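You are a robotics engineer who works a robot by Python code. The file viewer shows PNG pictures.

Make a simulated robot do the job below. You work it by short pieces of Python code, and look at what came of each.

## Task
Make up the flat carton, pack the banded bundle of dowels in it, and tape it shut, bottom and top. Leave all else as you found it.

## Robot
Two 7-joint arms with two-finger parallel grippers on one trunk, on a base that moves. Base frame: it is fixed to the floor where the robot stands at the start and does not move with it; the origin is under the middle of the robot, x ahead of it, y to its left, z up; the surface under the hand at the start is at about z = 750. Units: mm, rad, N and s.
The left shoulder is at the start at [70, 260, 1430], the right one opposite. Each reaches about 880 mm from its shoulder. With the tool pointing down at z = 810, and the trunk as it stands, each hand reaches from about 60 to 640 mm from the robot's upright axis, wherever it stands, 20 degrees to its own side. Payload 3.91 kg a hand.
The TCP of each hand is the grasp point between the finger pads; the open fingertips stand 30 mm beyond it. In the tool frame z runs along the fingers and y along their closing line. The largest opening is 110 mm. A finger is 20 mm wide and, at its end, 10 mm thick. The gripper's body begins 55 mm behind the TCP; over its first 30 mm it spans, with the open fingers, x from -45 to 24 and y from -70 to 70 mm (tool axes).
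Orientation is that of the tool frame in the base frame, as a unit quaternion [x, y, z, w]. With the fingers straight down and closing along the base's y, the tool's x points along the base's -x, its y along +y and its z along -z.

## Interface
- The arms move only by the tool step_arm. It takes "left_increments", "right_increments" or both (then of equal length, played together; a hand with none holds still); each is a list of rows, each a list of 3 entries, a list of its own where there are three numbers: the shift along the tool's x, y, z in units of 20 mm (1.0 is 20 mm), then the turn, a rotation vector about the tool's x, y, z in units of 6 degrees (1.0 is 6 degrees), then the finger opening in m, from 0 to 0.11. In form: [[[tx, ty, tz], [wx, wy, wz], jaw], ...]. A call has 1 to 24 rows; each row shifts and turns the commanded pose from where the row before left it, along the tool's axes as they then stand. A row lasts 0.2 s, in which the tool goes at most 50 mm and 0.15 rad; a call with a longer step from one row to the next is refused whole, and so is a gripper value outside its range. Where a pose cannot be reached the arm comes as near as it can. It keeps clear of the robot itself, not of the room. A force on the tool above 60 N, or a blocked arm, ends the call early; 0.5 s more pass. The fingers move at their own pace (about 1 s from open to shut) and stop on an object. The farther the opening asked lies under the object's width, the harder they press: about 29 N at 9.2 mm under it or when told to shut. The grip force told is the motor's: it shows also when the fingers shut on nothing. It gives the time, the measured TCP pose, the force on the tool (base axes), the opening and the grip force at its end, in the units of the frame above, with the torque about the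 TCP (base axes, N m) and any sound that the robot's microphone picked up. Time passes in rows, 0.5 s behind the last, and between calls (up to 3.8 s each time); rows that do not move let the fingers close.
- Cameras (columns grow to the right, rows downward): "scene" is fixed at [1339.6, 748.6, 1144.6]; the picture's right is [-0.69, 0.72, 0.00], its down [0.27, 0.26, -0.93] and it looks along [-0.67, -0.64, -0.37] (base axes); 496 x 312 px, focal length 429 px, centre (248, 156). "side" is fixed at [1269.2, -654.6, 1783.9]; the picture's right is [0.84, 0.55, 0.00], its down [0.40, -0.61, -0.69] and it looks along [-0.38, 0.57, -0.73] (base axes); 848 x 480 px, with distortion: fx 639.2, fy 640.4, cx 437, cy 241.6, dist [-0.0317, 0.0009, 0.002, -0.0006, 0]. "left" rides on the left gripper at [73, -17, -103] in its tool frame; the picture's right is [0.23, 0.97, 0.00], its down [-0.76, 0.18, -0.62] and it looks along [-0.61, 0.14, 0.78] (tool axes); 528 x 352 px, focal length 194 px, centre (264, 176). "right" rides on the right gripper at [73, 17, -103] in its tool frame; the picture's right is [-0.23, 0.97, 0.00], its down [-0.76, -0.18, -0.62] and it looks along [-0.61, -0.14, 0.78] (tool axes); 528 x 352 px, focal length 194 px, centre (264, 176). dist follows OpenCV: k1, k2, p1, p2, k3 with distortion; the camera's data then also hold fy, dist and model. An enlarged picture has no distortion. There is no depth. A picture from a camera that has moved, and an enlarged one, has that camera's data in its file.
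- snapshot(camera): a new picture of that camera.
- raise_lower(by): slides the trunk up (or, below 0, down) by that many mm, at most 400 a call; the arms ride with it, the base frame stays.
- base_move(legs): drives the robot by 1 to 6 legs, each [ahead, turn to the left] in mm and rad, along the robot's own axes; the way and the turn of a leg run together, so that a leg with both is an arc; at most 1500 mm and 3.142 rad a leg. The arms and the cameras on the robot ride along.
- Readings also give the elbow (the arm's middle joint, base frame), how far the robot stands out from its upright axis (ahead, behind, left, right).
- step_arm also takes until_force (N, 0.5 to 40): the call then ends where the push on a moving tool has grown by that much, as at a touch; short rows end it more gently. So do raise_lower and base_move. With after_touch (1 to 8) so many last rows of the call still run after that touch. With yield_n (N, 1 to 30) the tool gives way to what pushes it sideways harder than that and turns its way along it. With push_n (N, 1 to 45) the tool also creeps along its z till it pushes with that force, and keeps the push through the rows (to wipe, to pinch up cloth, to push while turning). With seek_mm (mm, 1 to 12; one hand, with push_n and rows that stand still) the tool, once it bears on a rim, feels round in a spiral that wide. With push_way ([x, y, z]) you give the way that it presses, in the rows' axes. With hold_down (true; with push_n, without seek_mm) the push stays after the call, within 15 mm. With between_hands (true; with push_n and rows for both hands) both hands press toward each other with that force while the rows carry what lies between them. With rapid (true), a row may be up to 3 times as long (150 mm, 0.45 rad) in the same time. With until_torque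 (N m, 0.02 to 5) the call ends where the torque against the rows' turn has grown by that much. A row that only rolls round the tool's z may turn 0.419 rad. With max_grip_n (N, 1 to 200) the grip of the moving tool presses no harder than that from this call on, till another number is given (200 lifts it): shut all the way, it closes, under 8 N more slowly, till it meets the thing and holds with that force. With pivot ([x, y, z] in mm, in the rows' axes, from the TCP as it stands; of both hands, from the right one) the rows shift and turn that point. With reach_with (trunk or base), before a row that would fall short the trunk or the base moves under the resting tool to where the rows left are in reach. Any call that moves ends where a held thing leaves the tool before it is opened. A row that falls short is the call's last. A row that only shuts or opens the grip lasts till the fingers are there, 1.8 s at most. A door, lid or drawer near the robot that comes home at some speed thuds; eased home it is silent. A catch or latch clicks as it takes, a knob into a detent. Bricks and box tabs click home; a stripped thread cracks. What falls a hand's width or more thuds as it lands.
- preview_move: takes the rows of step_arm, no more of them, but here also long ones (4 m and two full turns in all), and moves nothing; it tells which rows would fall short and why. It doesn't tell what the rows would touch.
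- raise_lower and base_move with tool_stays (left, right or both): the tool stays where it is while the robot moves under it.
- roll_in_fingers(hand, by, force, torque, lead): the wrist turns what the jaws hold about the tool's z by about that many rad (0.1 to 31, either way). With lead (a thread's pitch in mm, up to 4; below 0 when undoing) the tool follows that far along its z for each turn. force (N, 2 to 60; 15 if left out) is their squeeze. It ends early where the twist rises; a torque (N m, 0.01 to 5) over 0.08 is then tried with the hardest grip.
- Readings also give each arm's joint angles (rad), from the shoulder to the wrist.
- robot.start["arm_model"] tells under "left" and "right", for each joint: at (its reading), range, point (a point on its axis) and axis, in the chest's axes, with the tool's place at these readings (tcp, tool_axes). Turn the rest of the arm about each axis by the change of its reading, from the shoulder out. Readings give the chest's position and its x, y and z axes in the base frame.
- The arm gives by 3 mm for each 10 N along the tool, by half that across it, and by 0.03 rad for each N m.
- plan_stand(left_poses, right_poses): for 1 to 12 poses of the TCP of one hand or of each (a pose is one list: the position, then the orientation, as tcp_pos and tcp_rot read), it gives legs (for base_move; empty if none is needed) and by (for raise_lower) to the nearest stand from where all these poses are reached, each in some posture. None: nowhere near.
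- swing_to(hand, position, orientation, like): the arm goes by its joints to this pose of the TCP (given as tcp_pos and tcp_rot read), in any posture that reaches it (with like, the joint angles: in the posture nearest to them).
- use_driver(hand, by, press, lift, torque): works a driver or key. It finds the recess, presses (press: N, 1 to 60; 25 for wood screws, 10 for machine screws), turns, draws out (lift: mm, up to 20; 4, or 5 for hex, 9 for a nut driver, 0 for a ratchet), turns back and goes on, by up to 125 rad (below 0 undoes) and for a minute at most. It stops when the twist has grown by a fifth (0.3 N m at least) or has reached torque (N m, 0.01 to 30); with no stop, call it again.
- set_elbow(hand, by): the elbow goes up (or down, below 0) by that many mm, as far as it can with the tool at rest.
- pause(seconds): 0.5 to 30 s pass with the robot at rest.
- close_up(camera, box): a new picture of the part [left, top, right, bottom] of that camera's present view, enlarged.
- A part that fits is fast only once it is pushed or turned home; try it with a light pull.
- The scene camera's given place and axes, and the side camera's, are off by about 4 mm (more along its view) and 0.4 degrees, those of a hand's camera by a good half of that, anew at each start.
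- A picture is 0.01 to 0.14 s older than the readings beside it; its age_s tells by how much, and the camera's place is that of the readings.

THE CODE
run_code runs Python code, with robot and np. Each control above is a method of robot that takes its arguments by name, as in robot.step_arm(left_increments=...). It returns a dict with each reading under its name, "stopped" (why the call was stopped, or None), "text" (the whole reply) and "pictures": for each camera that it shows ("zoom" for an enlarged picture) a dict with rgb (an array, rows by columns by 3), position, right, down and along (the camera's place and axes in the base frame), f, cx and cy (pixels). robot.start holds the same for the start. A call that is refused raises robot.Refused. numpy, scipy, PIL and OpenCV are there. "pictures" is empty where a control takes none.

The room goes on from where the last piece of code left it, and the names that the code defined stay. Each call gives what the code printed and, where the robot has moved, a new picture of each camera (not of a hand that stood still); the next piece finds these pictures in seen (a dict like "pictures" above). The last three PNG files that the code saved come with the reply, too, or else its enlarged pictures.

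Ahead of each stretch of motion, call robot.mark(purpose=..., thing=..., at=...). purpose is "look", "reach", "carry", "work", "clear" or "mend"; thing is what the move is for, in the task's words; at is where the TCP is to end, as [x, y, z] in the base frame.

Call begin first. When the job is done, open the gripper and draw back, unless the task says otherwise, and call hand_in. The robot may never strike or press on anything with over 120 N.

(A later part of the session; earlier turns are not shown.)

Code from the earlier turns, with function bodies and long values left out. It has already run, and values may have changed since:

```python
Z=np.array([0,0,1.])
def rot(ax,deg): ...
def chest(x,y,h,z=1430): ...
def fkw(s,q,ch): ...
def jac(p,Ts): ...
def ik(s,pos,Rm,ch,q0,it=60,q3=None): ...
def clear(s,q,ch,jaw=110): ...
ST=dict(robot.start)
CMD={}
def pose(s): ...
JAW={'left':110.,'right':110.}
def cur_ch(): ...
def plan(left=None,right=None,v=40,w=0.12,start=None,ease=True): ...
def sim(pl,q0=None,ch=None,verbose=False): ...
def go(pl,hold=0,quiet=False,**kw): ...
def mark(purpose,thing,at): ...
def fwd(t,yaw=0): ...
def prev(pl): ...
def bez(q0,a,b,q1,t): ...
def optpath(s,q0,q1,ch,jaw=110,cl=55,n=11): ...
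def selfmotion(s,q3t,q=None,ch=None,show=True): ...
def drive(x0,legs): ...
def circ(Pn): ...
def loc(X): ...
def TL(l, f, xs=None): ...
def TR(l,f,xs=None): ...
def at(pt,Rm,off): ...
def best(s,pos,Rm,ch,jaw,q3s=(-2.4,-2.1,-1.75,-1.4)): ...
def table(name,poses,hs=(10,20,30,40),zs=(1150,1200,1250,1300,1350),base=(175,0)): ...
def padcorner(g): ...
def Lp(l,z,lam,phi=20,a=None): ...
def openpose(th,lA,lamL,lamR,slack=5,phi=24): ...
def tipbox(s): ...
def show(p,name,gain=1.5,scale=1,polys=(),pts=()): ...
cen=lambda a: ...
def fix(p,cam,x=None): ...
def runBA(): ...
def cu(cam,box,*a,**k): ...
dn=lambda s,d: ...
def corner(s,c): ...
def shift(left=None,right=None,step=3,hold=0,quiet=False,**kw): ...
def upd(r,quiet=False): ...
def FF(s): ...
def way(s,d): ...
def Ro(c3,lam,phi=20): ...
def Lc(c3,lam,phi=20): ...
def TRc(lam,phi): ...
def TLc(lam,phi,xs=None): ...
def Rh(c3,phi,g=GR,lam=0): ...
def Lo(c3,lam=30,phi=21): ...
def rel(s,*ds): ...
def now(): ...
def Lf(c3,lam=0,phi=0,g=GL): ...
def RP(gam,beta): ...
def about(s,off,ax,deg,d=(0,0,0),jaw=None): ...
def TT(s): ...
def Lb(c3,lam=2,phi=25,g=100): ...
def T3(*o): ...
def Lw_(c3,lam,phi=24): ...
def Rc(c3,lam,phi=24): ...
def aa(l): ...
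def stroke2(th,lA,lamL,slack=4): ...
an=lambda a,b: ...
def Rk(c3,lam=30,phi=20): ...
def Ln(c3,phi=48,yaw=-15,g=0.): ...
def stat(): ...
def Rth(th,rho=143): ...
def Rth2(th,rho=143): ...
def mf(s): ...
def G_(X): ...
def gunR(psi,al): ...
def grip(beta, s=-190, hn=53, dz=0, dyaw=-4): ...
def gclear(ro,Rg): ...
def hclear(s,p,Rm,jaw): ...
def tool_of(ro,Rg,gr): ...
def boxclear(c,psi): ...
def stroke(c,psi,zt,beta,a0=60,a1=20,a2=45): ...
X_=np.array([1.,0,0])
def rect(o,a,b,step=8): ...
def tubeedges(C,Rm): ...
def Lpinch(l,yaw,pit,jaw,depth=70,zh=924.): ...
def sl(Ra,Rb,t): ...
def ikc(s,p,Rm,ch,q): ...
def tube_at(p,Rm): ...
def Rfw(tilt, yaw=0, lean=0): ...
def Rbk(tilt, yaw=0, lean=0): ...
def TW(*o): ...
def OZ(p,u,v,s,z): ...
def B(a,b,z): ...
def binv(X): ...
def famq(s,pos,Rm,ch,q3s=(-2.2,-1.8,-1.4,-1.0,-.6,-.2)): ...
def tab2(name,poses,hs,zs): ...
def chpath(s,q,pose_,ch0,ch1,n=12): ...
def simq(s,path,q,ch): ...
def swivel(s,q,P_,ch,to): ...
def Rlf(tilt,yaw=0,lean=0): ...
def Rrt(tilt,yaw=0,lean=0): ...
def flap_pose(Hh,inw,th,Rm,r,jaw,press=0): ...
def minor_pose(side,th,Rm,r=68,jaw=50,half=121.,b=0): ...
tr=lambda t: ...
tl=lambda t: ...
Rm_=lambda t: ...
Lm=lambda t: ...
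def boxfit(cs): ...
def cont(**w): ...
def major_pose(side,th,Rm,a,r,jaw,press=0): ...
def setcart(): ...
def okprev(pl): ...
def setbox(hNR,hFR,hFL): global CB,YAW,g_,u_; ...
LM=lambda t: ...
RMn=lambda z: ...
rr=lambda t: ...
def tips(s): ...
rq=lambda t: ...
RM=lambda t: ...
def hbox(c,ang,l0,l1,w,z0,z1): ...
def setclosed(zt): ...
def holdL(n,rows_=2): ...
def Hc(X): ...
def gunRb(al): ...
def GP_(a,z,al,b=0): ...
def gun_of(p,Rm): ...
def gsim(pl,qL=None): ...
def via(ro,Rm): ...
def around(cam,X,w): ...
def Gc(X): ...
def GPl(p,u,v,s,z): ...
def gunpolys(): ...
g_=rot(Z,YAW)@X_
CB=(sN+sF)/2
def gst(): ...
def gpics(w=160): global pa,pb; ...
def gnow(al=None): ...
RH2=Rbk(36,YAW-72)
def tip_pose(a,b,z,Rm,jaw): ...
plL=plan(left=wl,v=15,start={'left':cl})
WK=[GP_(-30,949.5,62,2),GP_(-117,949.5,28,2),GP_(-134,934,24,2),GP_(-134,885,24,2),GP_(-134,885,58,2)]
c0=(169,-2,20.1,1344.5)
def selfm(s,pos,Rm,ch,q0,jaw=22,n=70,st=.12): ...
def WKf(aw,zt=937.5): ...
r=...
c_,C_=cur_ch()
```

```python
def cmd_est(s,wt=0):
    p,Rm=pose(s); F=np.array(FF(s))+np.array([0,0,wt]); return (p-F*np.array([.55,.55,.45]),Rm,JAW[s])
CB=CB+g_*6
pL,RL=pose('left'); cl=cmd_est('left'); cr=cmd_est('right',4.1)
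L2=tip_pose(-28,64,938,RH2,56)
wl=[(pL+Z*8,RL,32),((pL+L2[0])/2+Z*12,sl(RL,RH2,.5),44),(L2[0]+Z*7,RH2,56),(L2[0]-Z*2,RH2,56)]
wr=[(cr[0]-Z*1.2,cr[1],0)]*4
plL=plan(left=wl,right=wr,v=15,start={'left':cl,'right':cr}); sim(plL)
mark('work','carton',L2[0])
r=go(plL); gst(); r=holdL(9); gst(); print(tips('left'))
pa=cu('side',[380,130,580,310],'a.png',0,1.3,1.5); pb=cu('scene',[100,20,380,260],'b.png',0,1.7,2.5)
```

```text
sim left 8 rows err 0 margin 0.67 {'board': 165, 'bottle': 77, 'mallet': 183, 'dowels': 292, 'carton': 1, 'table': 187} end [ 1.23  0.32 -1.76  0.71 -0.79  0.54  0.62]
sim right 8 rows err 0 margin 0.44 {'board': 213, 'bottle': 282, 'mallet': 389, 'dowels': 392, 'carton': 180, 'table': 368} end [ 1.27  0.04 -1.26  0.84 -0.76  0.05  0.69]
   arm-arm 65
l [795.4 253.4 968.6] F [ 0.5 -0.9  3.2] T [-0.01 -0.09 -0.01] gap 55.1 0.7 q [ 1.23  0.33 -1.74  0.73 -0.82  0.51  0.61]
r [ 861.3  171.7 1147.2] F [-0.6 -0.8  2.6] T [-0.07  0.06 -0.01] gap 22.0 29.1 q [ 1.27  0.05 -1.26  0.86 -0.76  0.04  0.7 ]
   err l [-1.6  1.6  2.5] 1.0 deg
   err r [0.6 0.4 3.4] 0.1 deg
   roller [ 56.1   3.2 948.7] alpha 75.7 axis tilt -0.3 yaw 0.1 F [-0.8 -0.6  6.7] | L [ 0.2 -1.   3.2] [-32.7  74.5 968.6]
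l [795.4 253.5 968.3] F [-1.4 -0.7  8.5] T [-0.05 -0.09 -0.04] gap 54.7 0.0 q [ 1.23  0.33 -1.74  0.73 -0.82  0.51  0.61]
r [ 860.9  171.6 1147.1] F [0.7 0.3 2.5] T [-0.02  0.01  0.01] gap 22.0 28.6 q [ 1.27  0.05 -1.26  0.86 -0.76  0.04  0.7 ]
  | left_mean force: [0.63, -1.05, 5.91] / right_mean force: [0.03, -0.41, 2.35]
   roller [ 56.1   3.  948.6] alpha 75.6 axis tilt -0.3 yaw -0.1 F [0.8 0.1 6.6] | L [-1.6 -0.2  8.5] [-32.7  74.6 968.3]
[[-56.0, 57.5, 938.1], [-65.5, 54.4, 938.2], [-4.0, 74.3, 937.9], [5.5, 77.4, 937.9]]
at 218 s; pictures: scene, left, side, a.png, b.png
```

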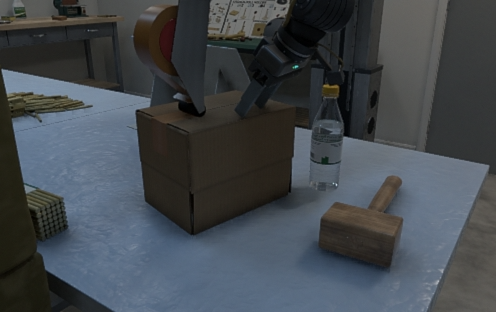

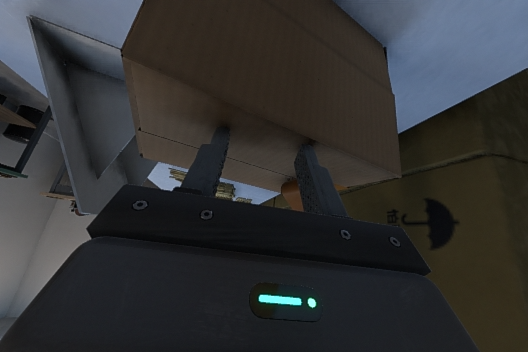

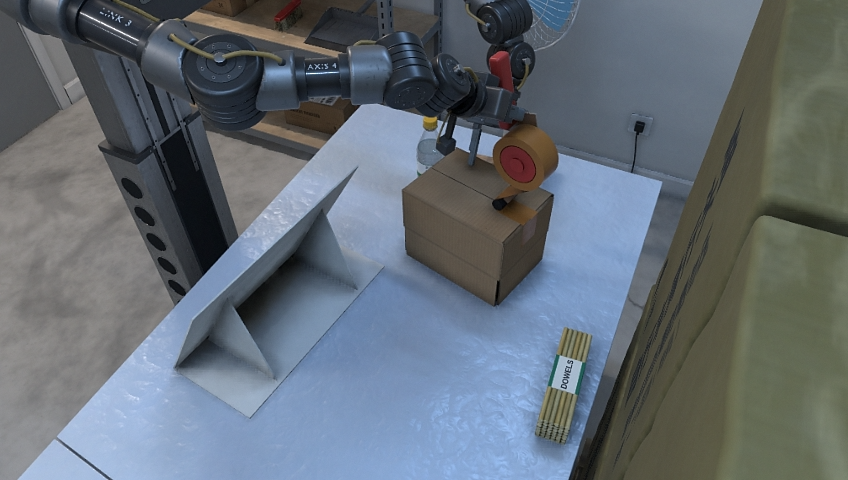

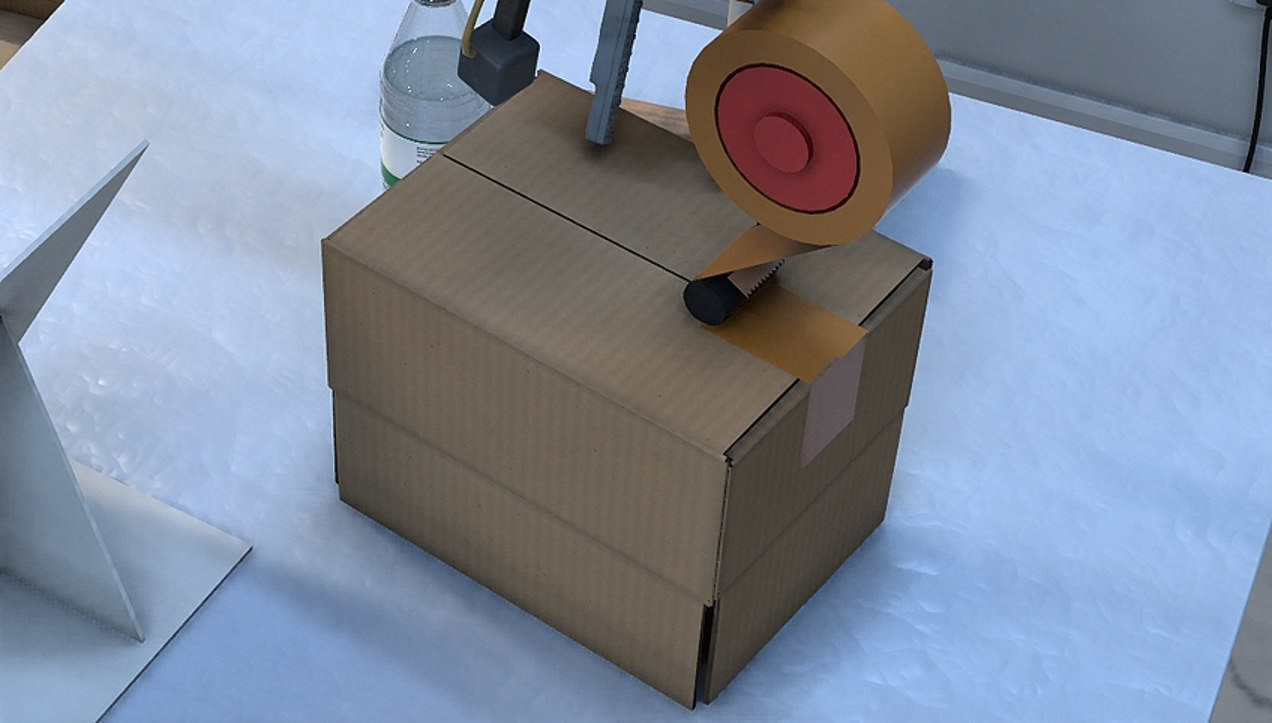

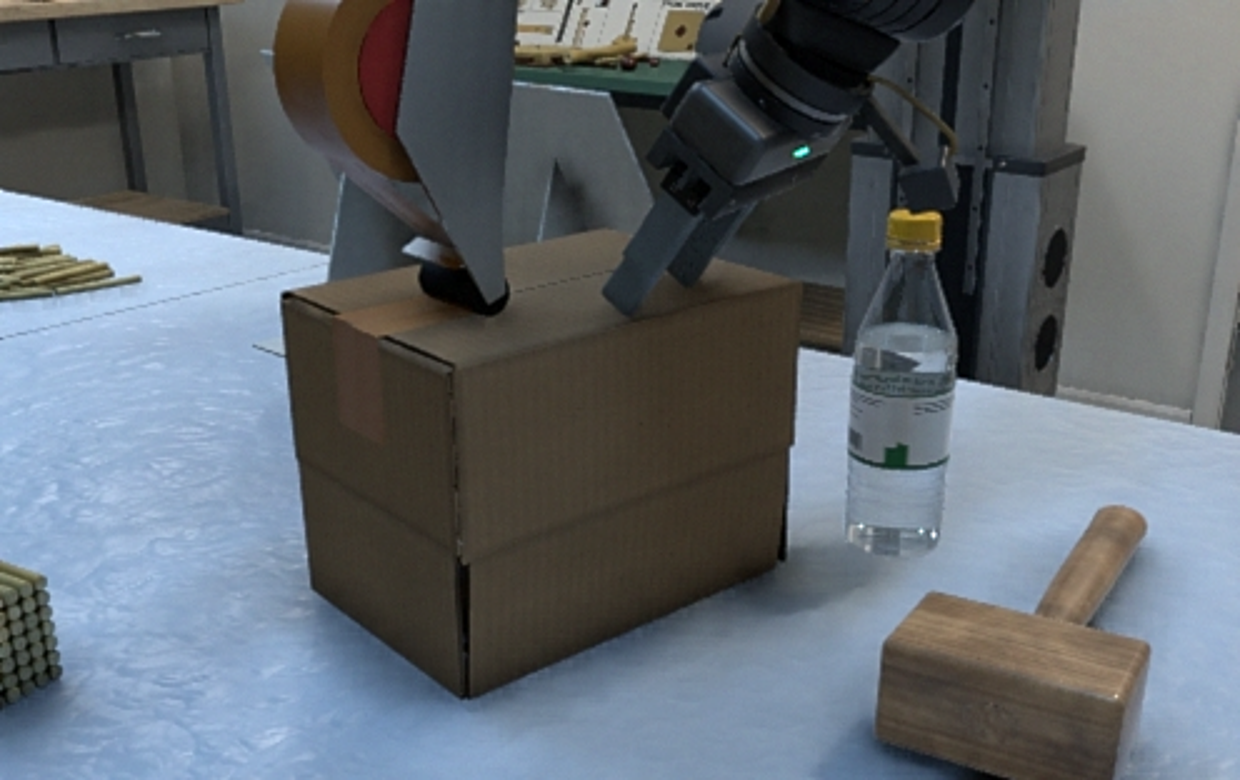

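```python
sN=OZ(pa,443,155,1.5,937.3); sM=OZ(pa,690,282,1.5,937.3); print(binv(sN),binv(sM),'NR',binv(OZ(pa,321,241,1.5,935.5)),'FR',binv(OZ(pa,731,462,1.5,935)),'FL',binv(OZ(pa,932,264,1.5,935)))
d=sM-sN; YAW=np.degrees(np.arctan2(d[1],d[0])); g_=rot(Z,YAW)@X_; u_=np.cross(Z,g_); CB=sN+g_*117; CB[2]=0; print(CB,YAW); setclosed(937.5); gst()
cr=cmd_est('right',4.1); zc_=binv(gun_of(cr[0],cr[1])[0])[2]
plK=plan(right=[GP_(-30,zc_,60,1.5),GP_(-108,zc_,32,1)],v=15,w=.09,start={'right':cr}); qK=sim(plK); gsim(plK); qK['left']=ST['left_joint angles']
plK2=plan(right=[GP_(-134,935,25),GP_(-134,885,25),GP_(-134,885,58)],v=15,start={'right':plK['right'][-1]}); sim(plK2,q0=qK); gsim(plK2)
if okprev(plK):
    mark('work','tape',plK['right'][-1][0])
    r=go(plK,push_n=6,push_way=way('right',-Z)); gst(); now(); gpics(220)
```

```text
[-118.8   -1.3  937.3] [ 35.8  -1.7 937.3] NR [-126.5  -88.9  935.5] FR [118.3 -87.3 935. ] FL [120.6  85.  935. ]
[819.533 174.857   0.   ] -5.120620121458463
   roller [ 57.9   4.7 948.6] alpha 75.6 axis tilt -0.3 yaw 0.0 F [0.8 0.1 6.6] | L [-1.6 -0.2  8.5] [-31.1  76.2 968.3]
sim right 22 rows err 0 margin 0.47 {'board': 71, 'bottle': 119, 'mallet': 319, 'dowels': 397, 'carton': 158, 'table': 292} end [ 0.84  0.07 -1.97  1.86  0.92 -0.95 -0.55]
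   arm-arm 82
   gun {'board': 121, 'bottle': 73, 'mallet': 237, 'dowels': 256, 'carton': -4, 'table': 184, 'L': 15}
sim right 16 rows err 0 margin 0.25 {'board': 54, 'bottle': 84, 'mallet': 258, 'dowels': 530, 'carton': 127, 'table': 206} end [ 0.92  0.2  -1.58  1.83 -0.18 -0.84  0.51]
   arm-arm 115
   gun {'board': 120, 'bottle': 50, 'mallet': 205, 'dowels': 403, 'carton': -5, 'table': 91, 'L': 41}
preview: every row is in reach
l [795.3 253.6 968.2] F [ 0.4 -0.7  9. ] T [-0.1  -0.13 -0.01] gap 54.7 0.0 q [ 1.23  0.33 -1.74  0.72 -0.82  0.52  0.61]
r [ 573.   194.1 1067.4] F [-0.1  1.   6.5] T [ 0.04 -1.27  0.02] gap 23.4 29.0 q [ 0.77  0.11 -1.88  1.82  0.84 -0.85 -0.58]
  | heard: rip, rip, rip, rip
   err r [  9.5  -1.3 -10.6] 2.1 deg
   roller [-94.    3.1 940.4] alpha 30.0 axis tilt -0.6 yaw 0.5 F [ 0.1  1.  10.6] | L [ 0.1 -0.8  9. ] [-31.2  76.3 968.2]
{'left': {'board': 233, 'bottle': 94, 'mallet': 186, 'dowels': 334, 'carton': 2, 'table': 189}, 'right': {'board': 76, 'bottle': 103, 'mallet': 303, 'dowels': 562, 'carton': 153, 'table': 279}}
at 223 s; pictures: scene, right, side, a.png, b.png
```

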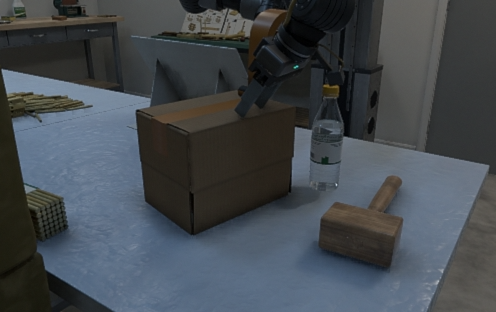

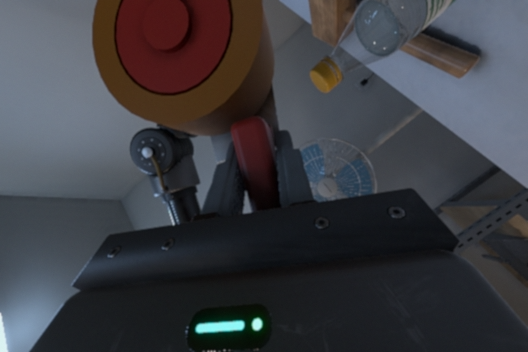

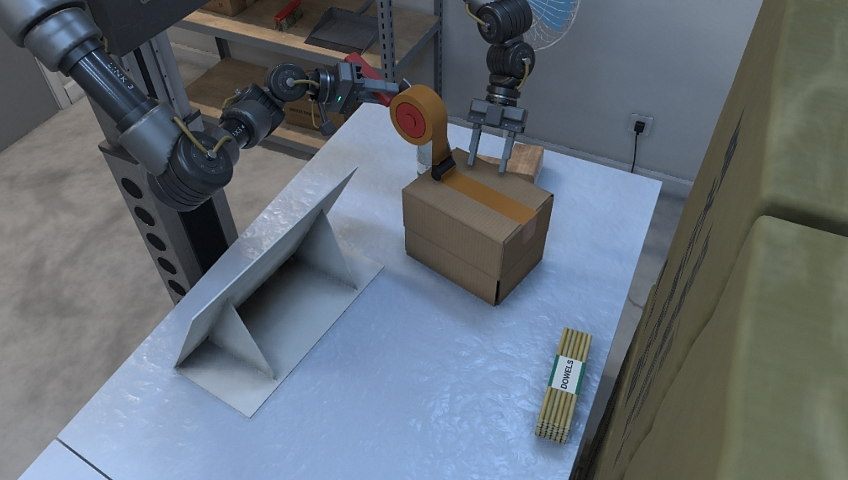

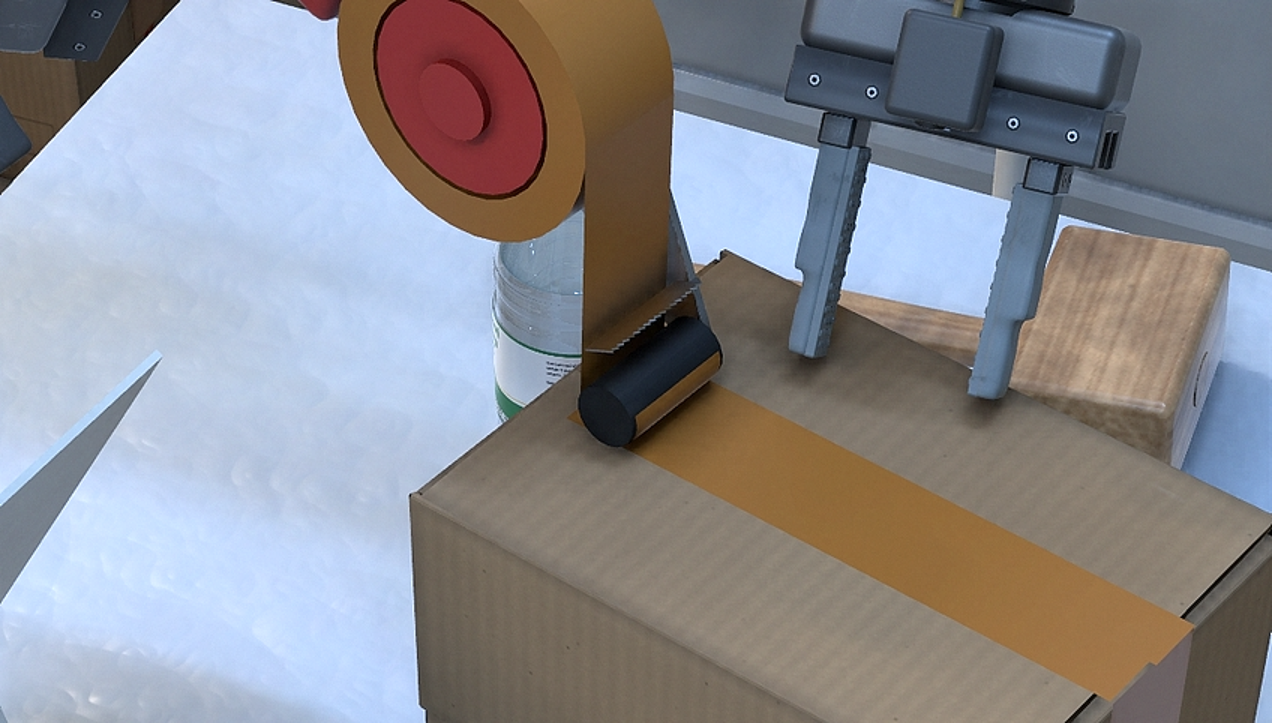

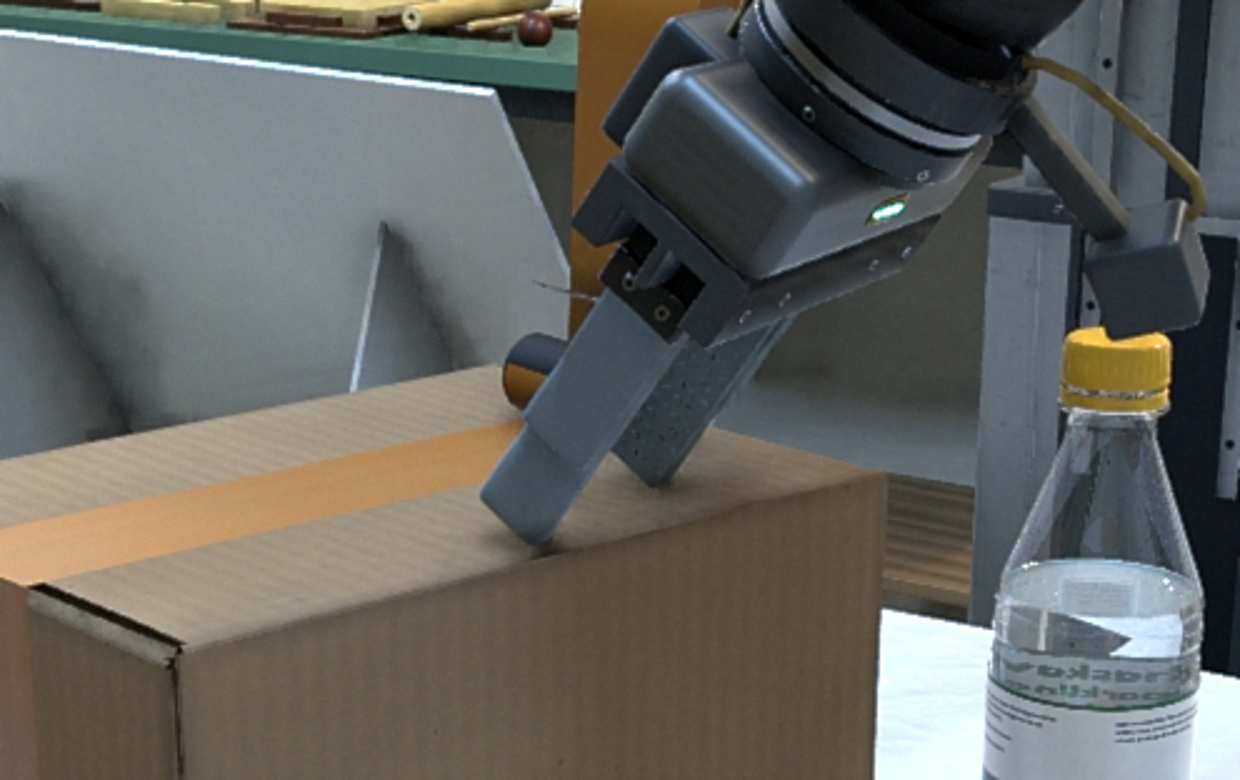

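```python
c=CMD['right']; c=(c[0]+np.array([9.5,-1.5,-13.5]),c[1],0); print(binv(gun_of(c[0],c[1])[0]))
r=go(plan(right=[GP_(-113,945,28,1)],v=7,start={'right':c})); gst(); gpics(160)
gR5=cu('right',[130,0,400,180],'c.png',0,1.3,2.2)
ro,Rg=gun_of(*pose('right')); show(pa,'a.png',1.4,1.5,polys=gunpolys())
```

```text
[-98.4   0.4 932.2]
l [795.3 253.6 968.2] F [-0.1 -1.4  8.7] T [-0.11 -0.12  0.  ] gap 54.7 0.0 q [ 1.23  0.33 -1.74  0.72 -0.82  0.52  0.61]
r [ 550.9  198.6 1068.2] F [-0.2 -0.7  0.5] T [-0.05 -0.35 -0.07] gap 22.4 28.6 q [ 0.71  0.06 -1.92  1.82  1.01 -0.84 -0.78]
  | heard: rip
   err r [1.2 2.  1.6] 0.7 deg
   roller [-110.6    3.7  948.4] alpha 27.4 axis tilt -0.3 yaw 0.0 F [-0.3 -0.6  4.6] | L [-0.6 -1.3  8.7] [-31.2  76.3 968.2]
at 224 s; pictures: scene, right, side, b.png, c.png, a.png
```

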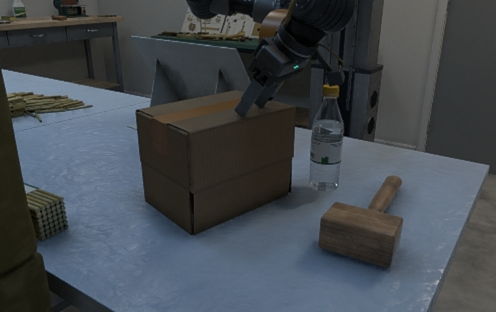

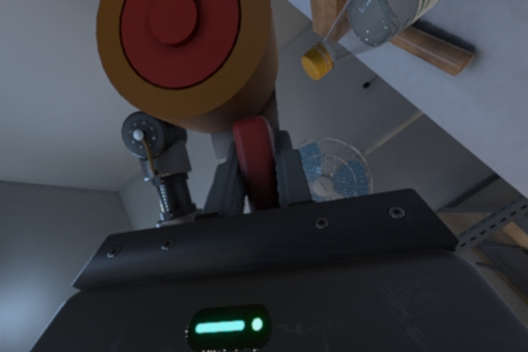

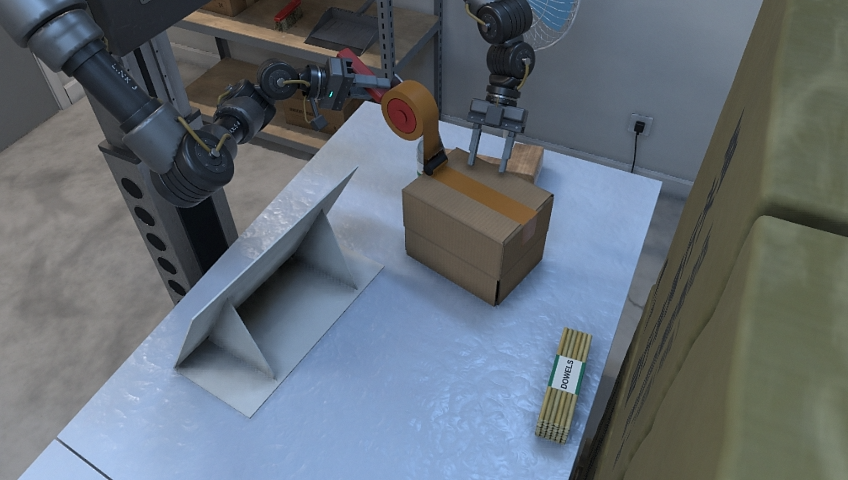

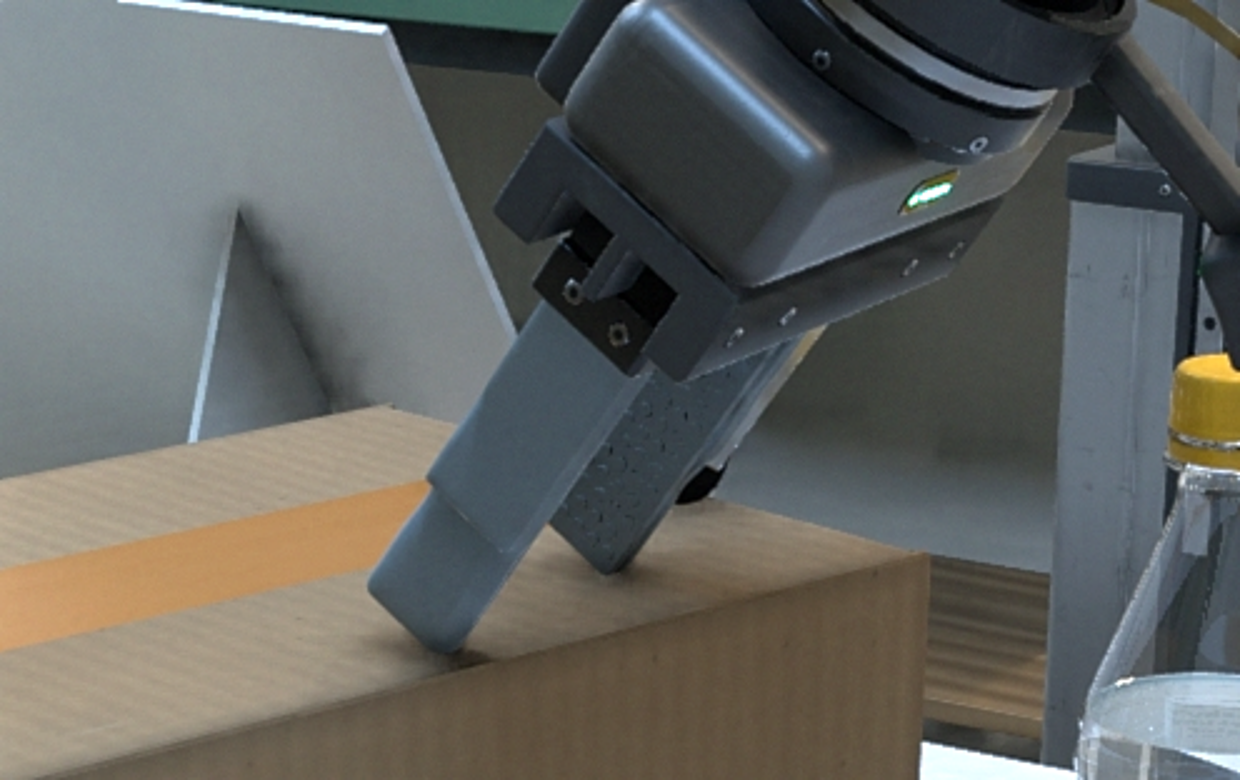

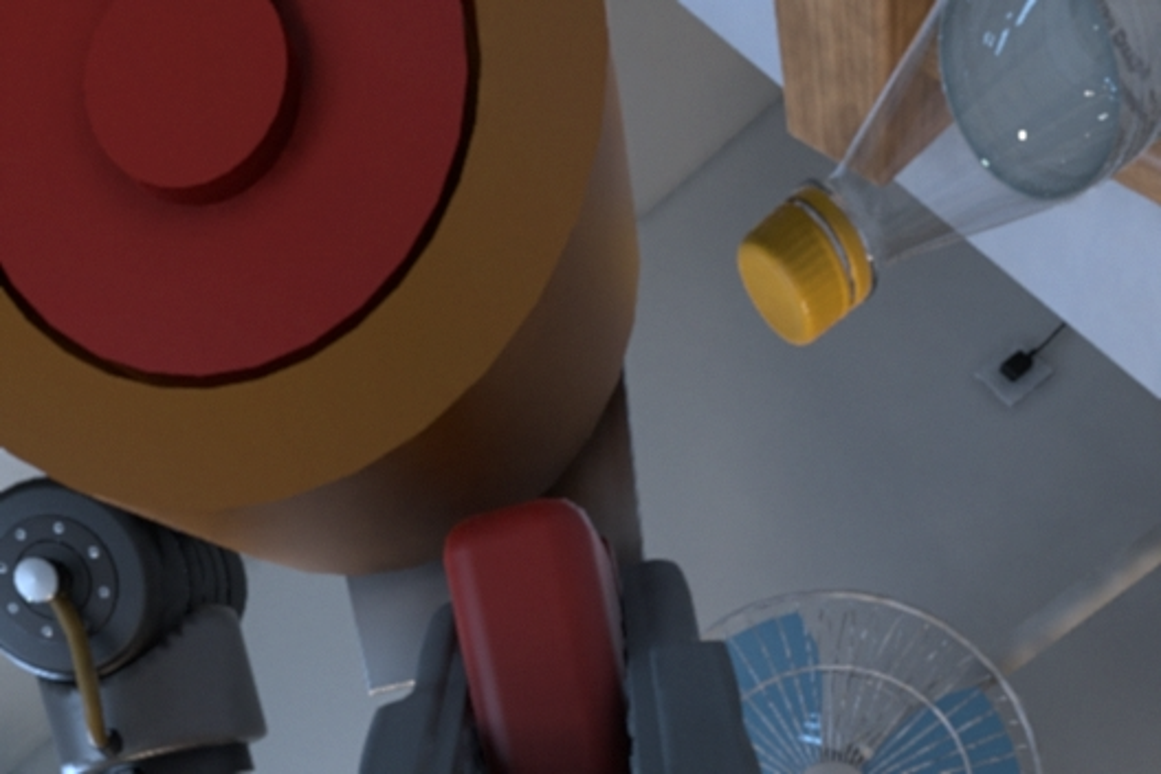

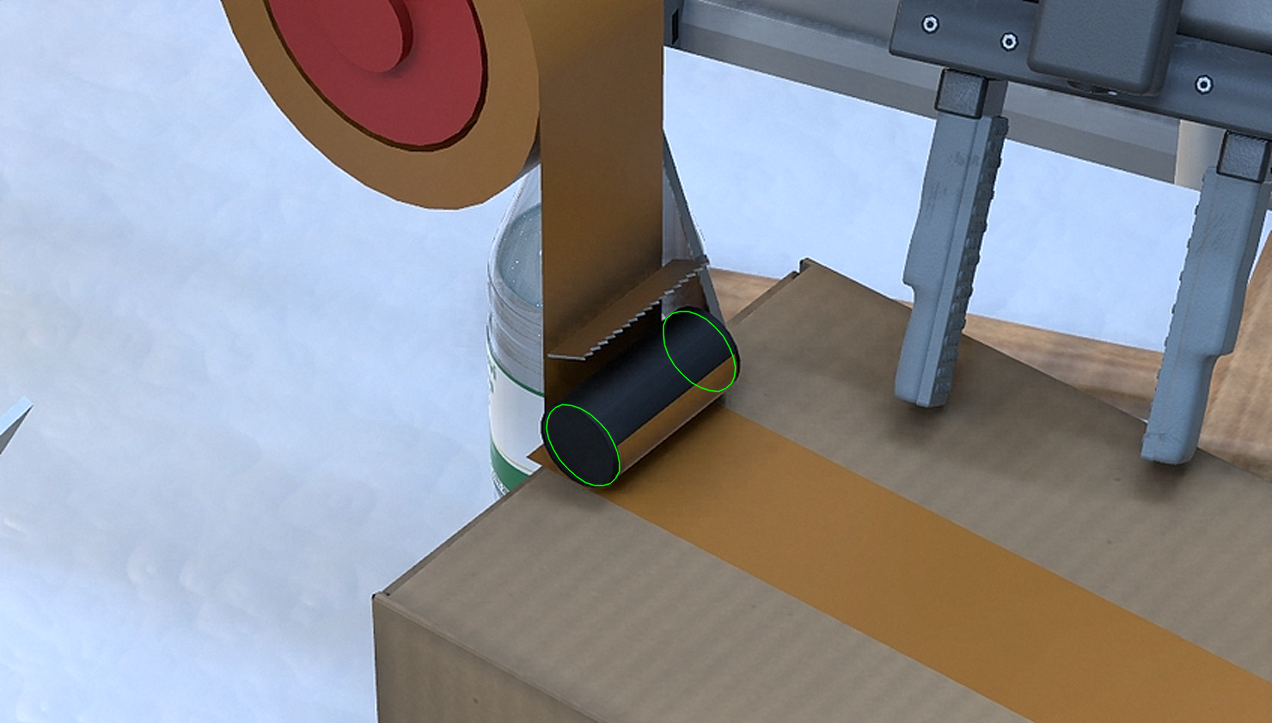

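```python
mark('work','tape',GP_(-131,884,24,0)[0])
r=go(plan(right=[GP_(-120,944.5,27,0),GP_(-127,941,25.5,0),GP_(-131,934,24.5,0),GP_(-131.5,922,24,0)],v=6,start={'right':CMD['right']})); gst()
Fa=np.array(FF('right'))@g_; print(Fa)
if -7<Fa<-1.5:
    r=go(plan(right=[GP_(-131.5+(Fa+4)*1.0,884,24,0)],v=8,start={'right':CMD['right']})); gst()
gpics(160); pl_=cu('left',[60,0,400,227],'c.png',0,1.6,2)
```

```text
l [795.8 253.6 968.4] F [2.6 0.6 9.5] T [-0.06 -0.07  0.05] gap 54.7 0.2 q [ 1.23  0.32 -1.74  0.7  -0.81  0.53  0.6 ]
r [ 515.7  201.7 1037.2] F [-11.2   1.5  10.1] T [ 0.06 -1.21  0.15] gap 23.2 29.5 q [ 0.61  0.02 -2.    1.72  1.13 -0.7  -0.9 ]
   err r [-7.4  3.7  4.9] 2.1 deg
   roller [-135.8    6.3  932.4] alpha 22.1 axis tilt -0.5 yaw 0.8 F [-10.4   4.4  14.2] | L [ 2.6 -0.3  9.5] [-30.7  76.3 968.4]
-10.433129691554777
at 227 s; pictures: scene, right, side, a.png, b.png, c.png
```

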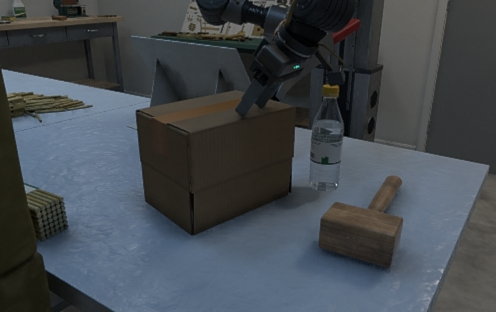

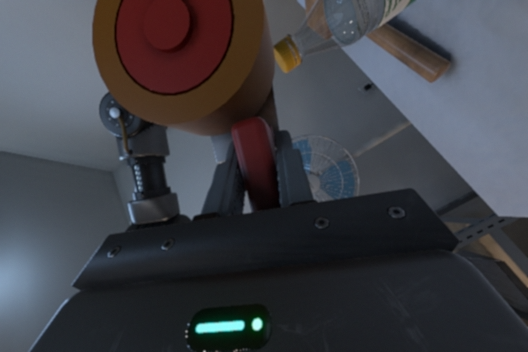

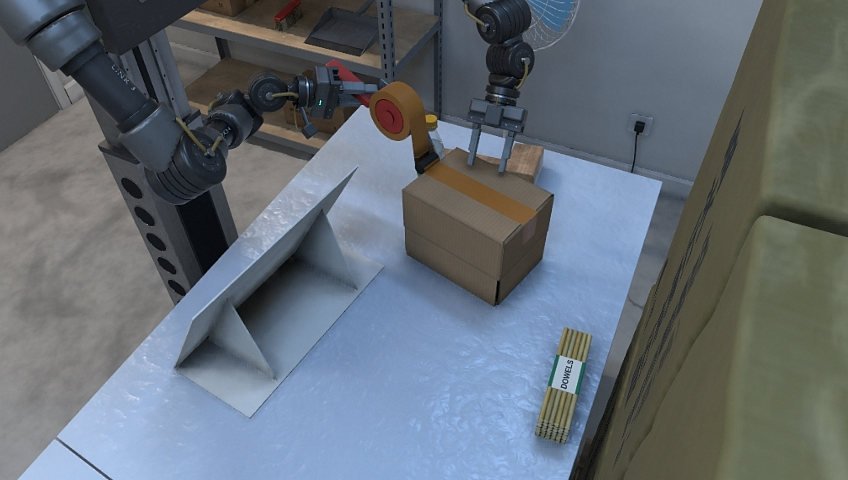

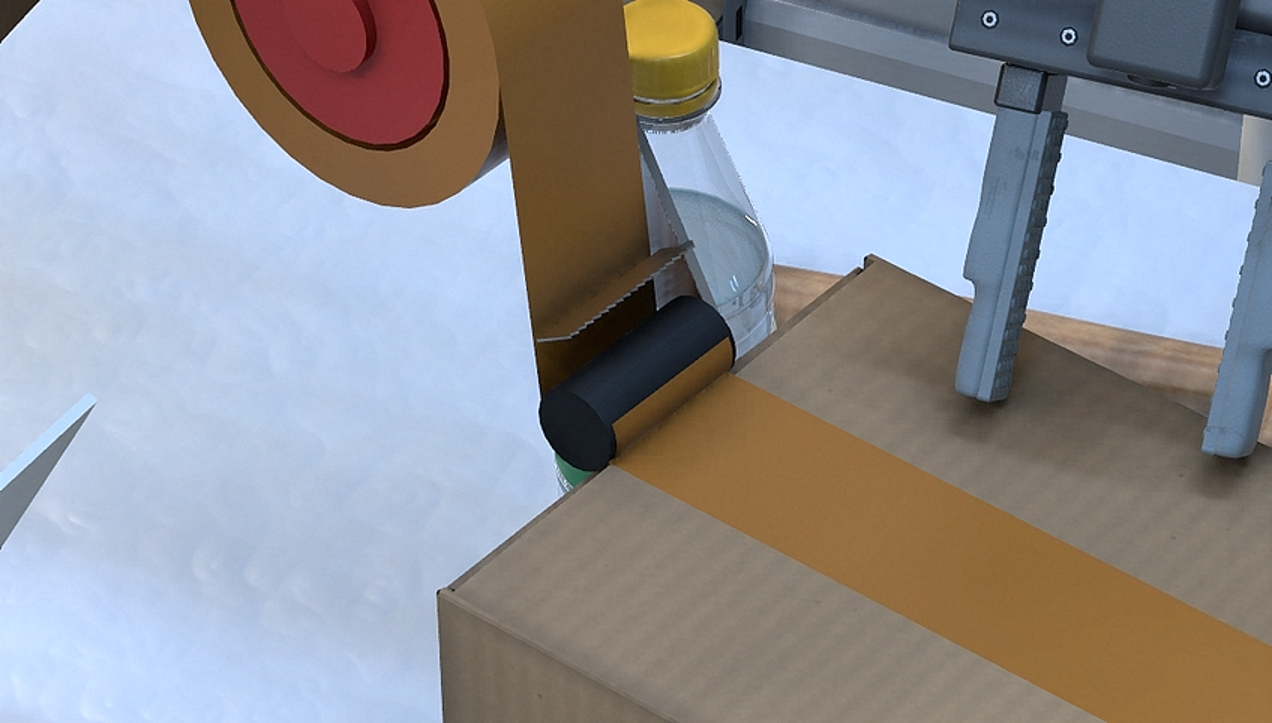

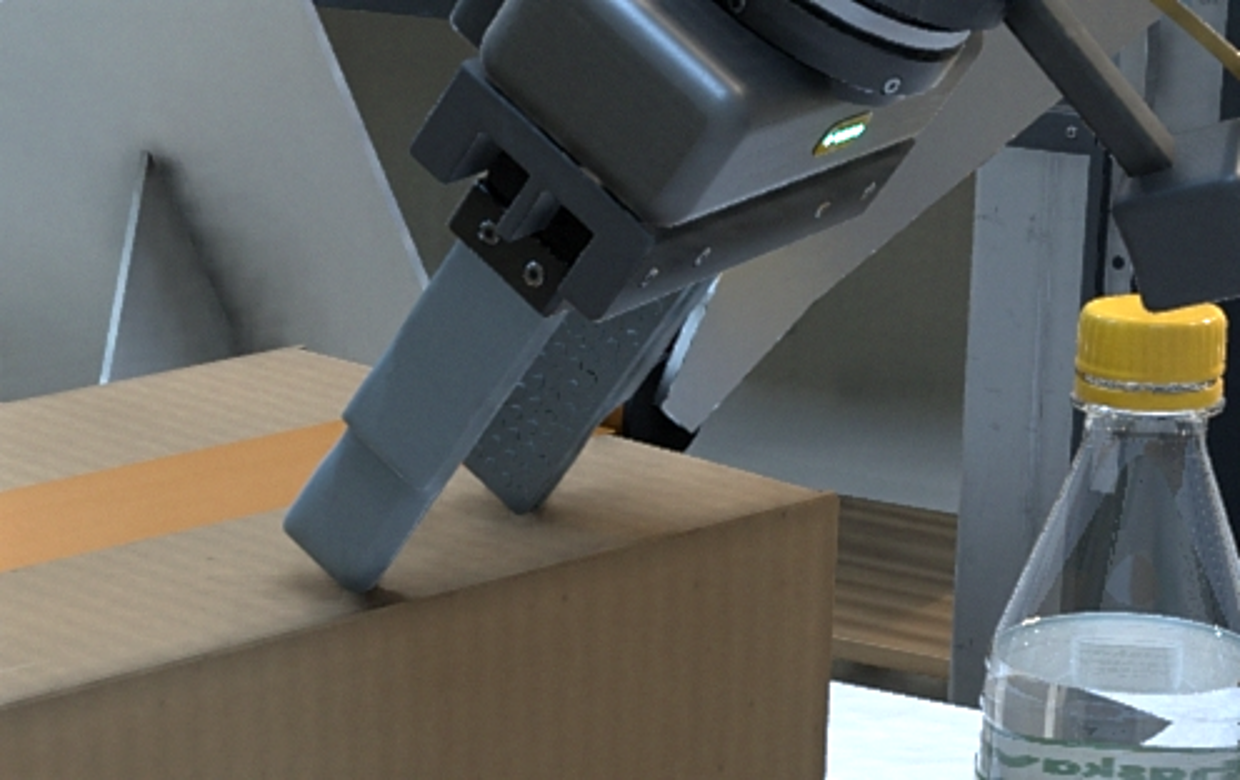

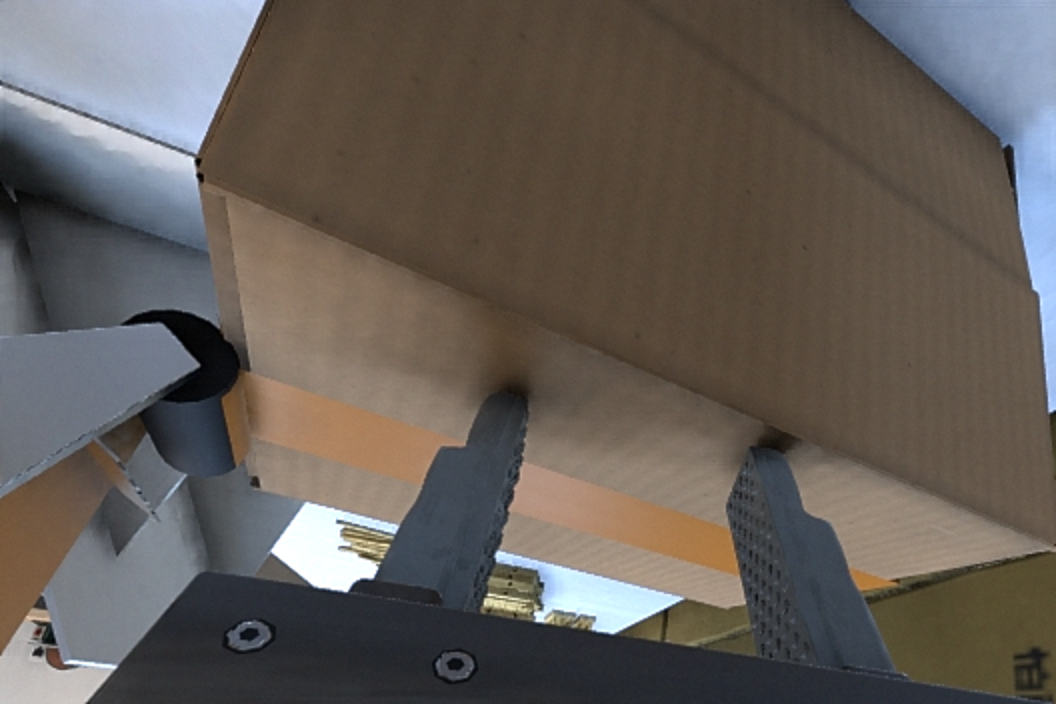

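```python
r=go(plan(right=[GP_(-135,931,24,0),GP_(-136,929,24,0)],v=5,start={'right':CMD['right']},ease=False)); gst()
F=np.array(FF('right'))+[0,0,4.1]
if F[2]<3:
    r=go(plan(right=[GP_(-132,927,24,0),GP_(-131.5,915,24,0)],v=5,start={'right':CMD['right']},ease=False)); gst()
gpics(160); pl_=cu('left',[60,0,400,227],'c.png',0,1.6,2)
```

```text
l [796.2 253.4 968.5] F [-2.5  0.4  8.2] T [-0.05 -0.08  0.01] gap 54.6 0.0 q [ 1.23  0.33 -1.74  0.72 -0.82  0.52  0.61]
r [ 518.2  198.1 1038.9] F [ 0.2  0.7 -4.1] T [-0.02  0.32  0.  ] gap 22.0 29.0 q [ 0.61  0.02 -1.99  1.75  1.13 -0.74 -0.89]
   err r [-0.4 -0.3 -0.4] 0.7 deg
   roller [-137.6    0.3  926.8] alpha 24.6 axis tilt -0.2 yaw 0.1 F [0.3 0.6 0. ] | L [-2.2  1.2  8.2] [-30.3  76.1 968.5]
l [795.6 254.3 968.8] F [-3.1 -1.   8.1] T [-0.08 -0.08  0.01] gap 54.2 0.0 q [ 1.23  0.33 -1.74  0.72 -0.82  0.52  0.6 ]
r [ 520.3  197.1 1025.8] F [ 0.7  0.3 -3.8] T [-0.02  0.29  0.02] gap 22.0 28.3 q [ 0.62  0.03 -2.    1.71  1.11 -0.72 -0.84]
   err r [-2.8 -0.9  0.5] 0.5 deg
   roller [-135.    -0.3  914.3] alpha 24.4 axis tilt -0.2 yaw 0.2 F [0.8 0.1 0.3] | L [-3.3  0.1  8.1] [-30.9  77.  968.8]
at 229 s; pictures: scene, right, side, a.png, b.png, c.png
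```

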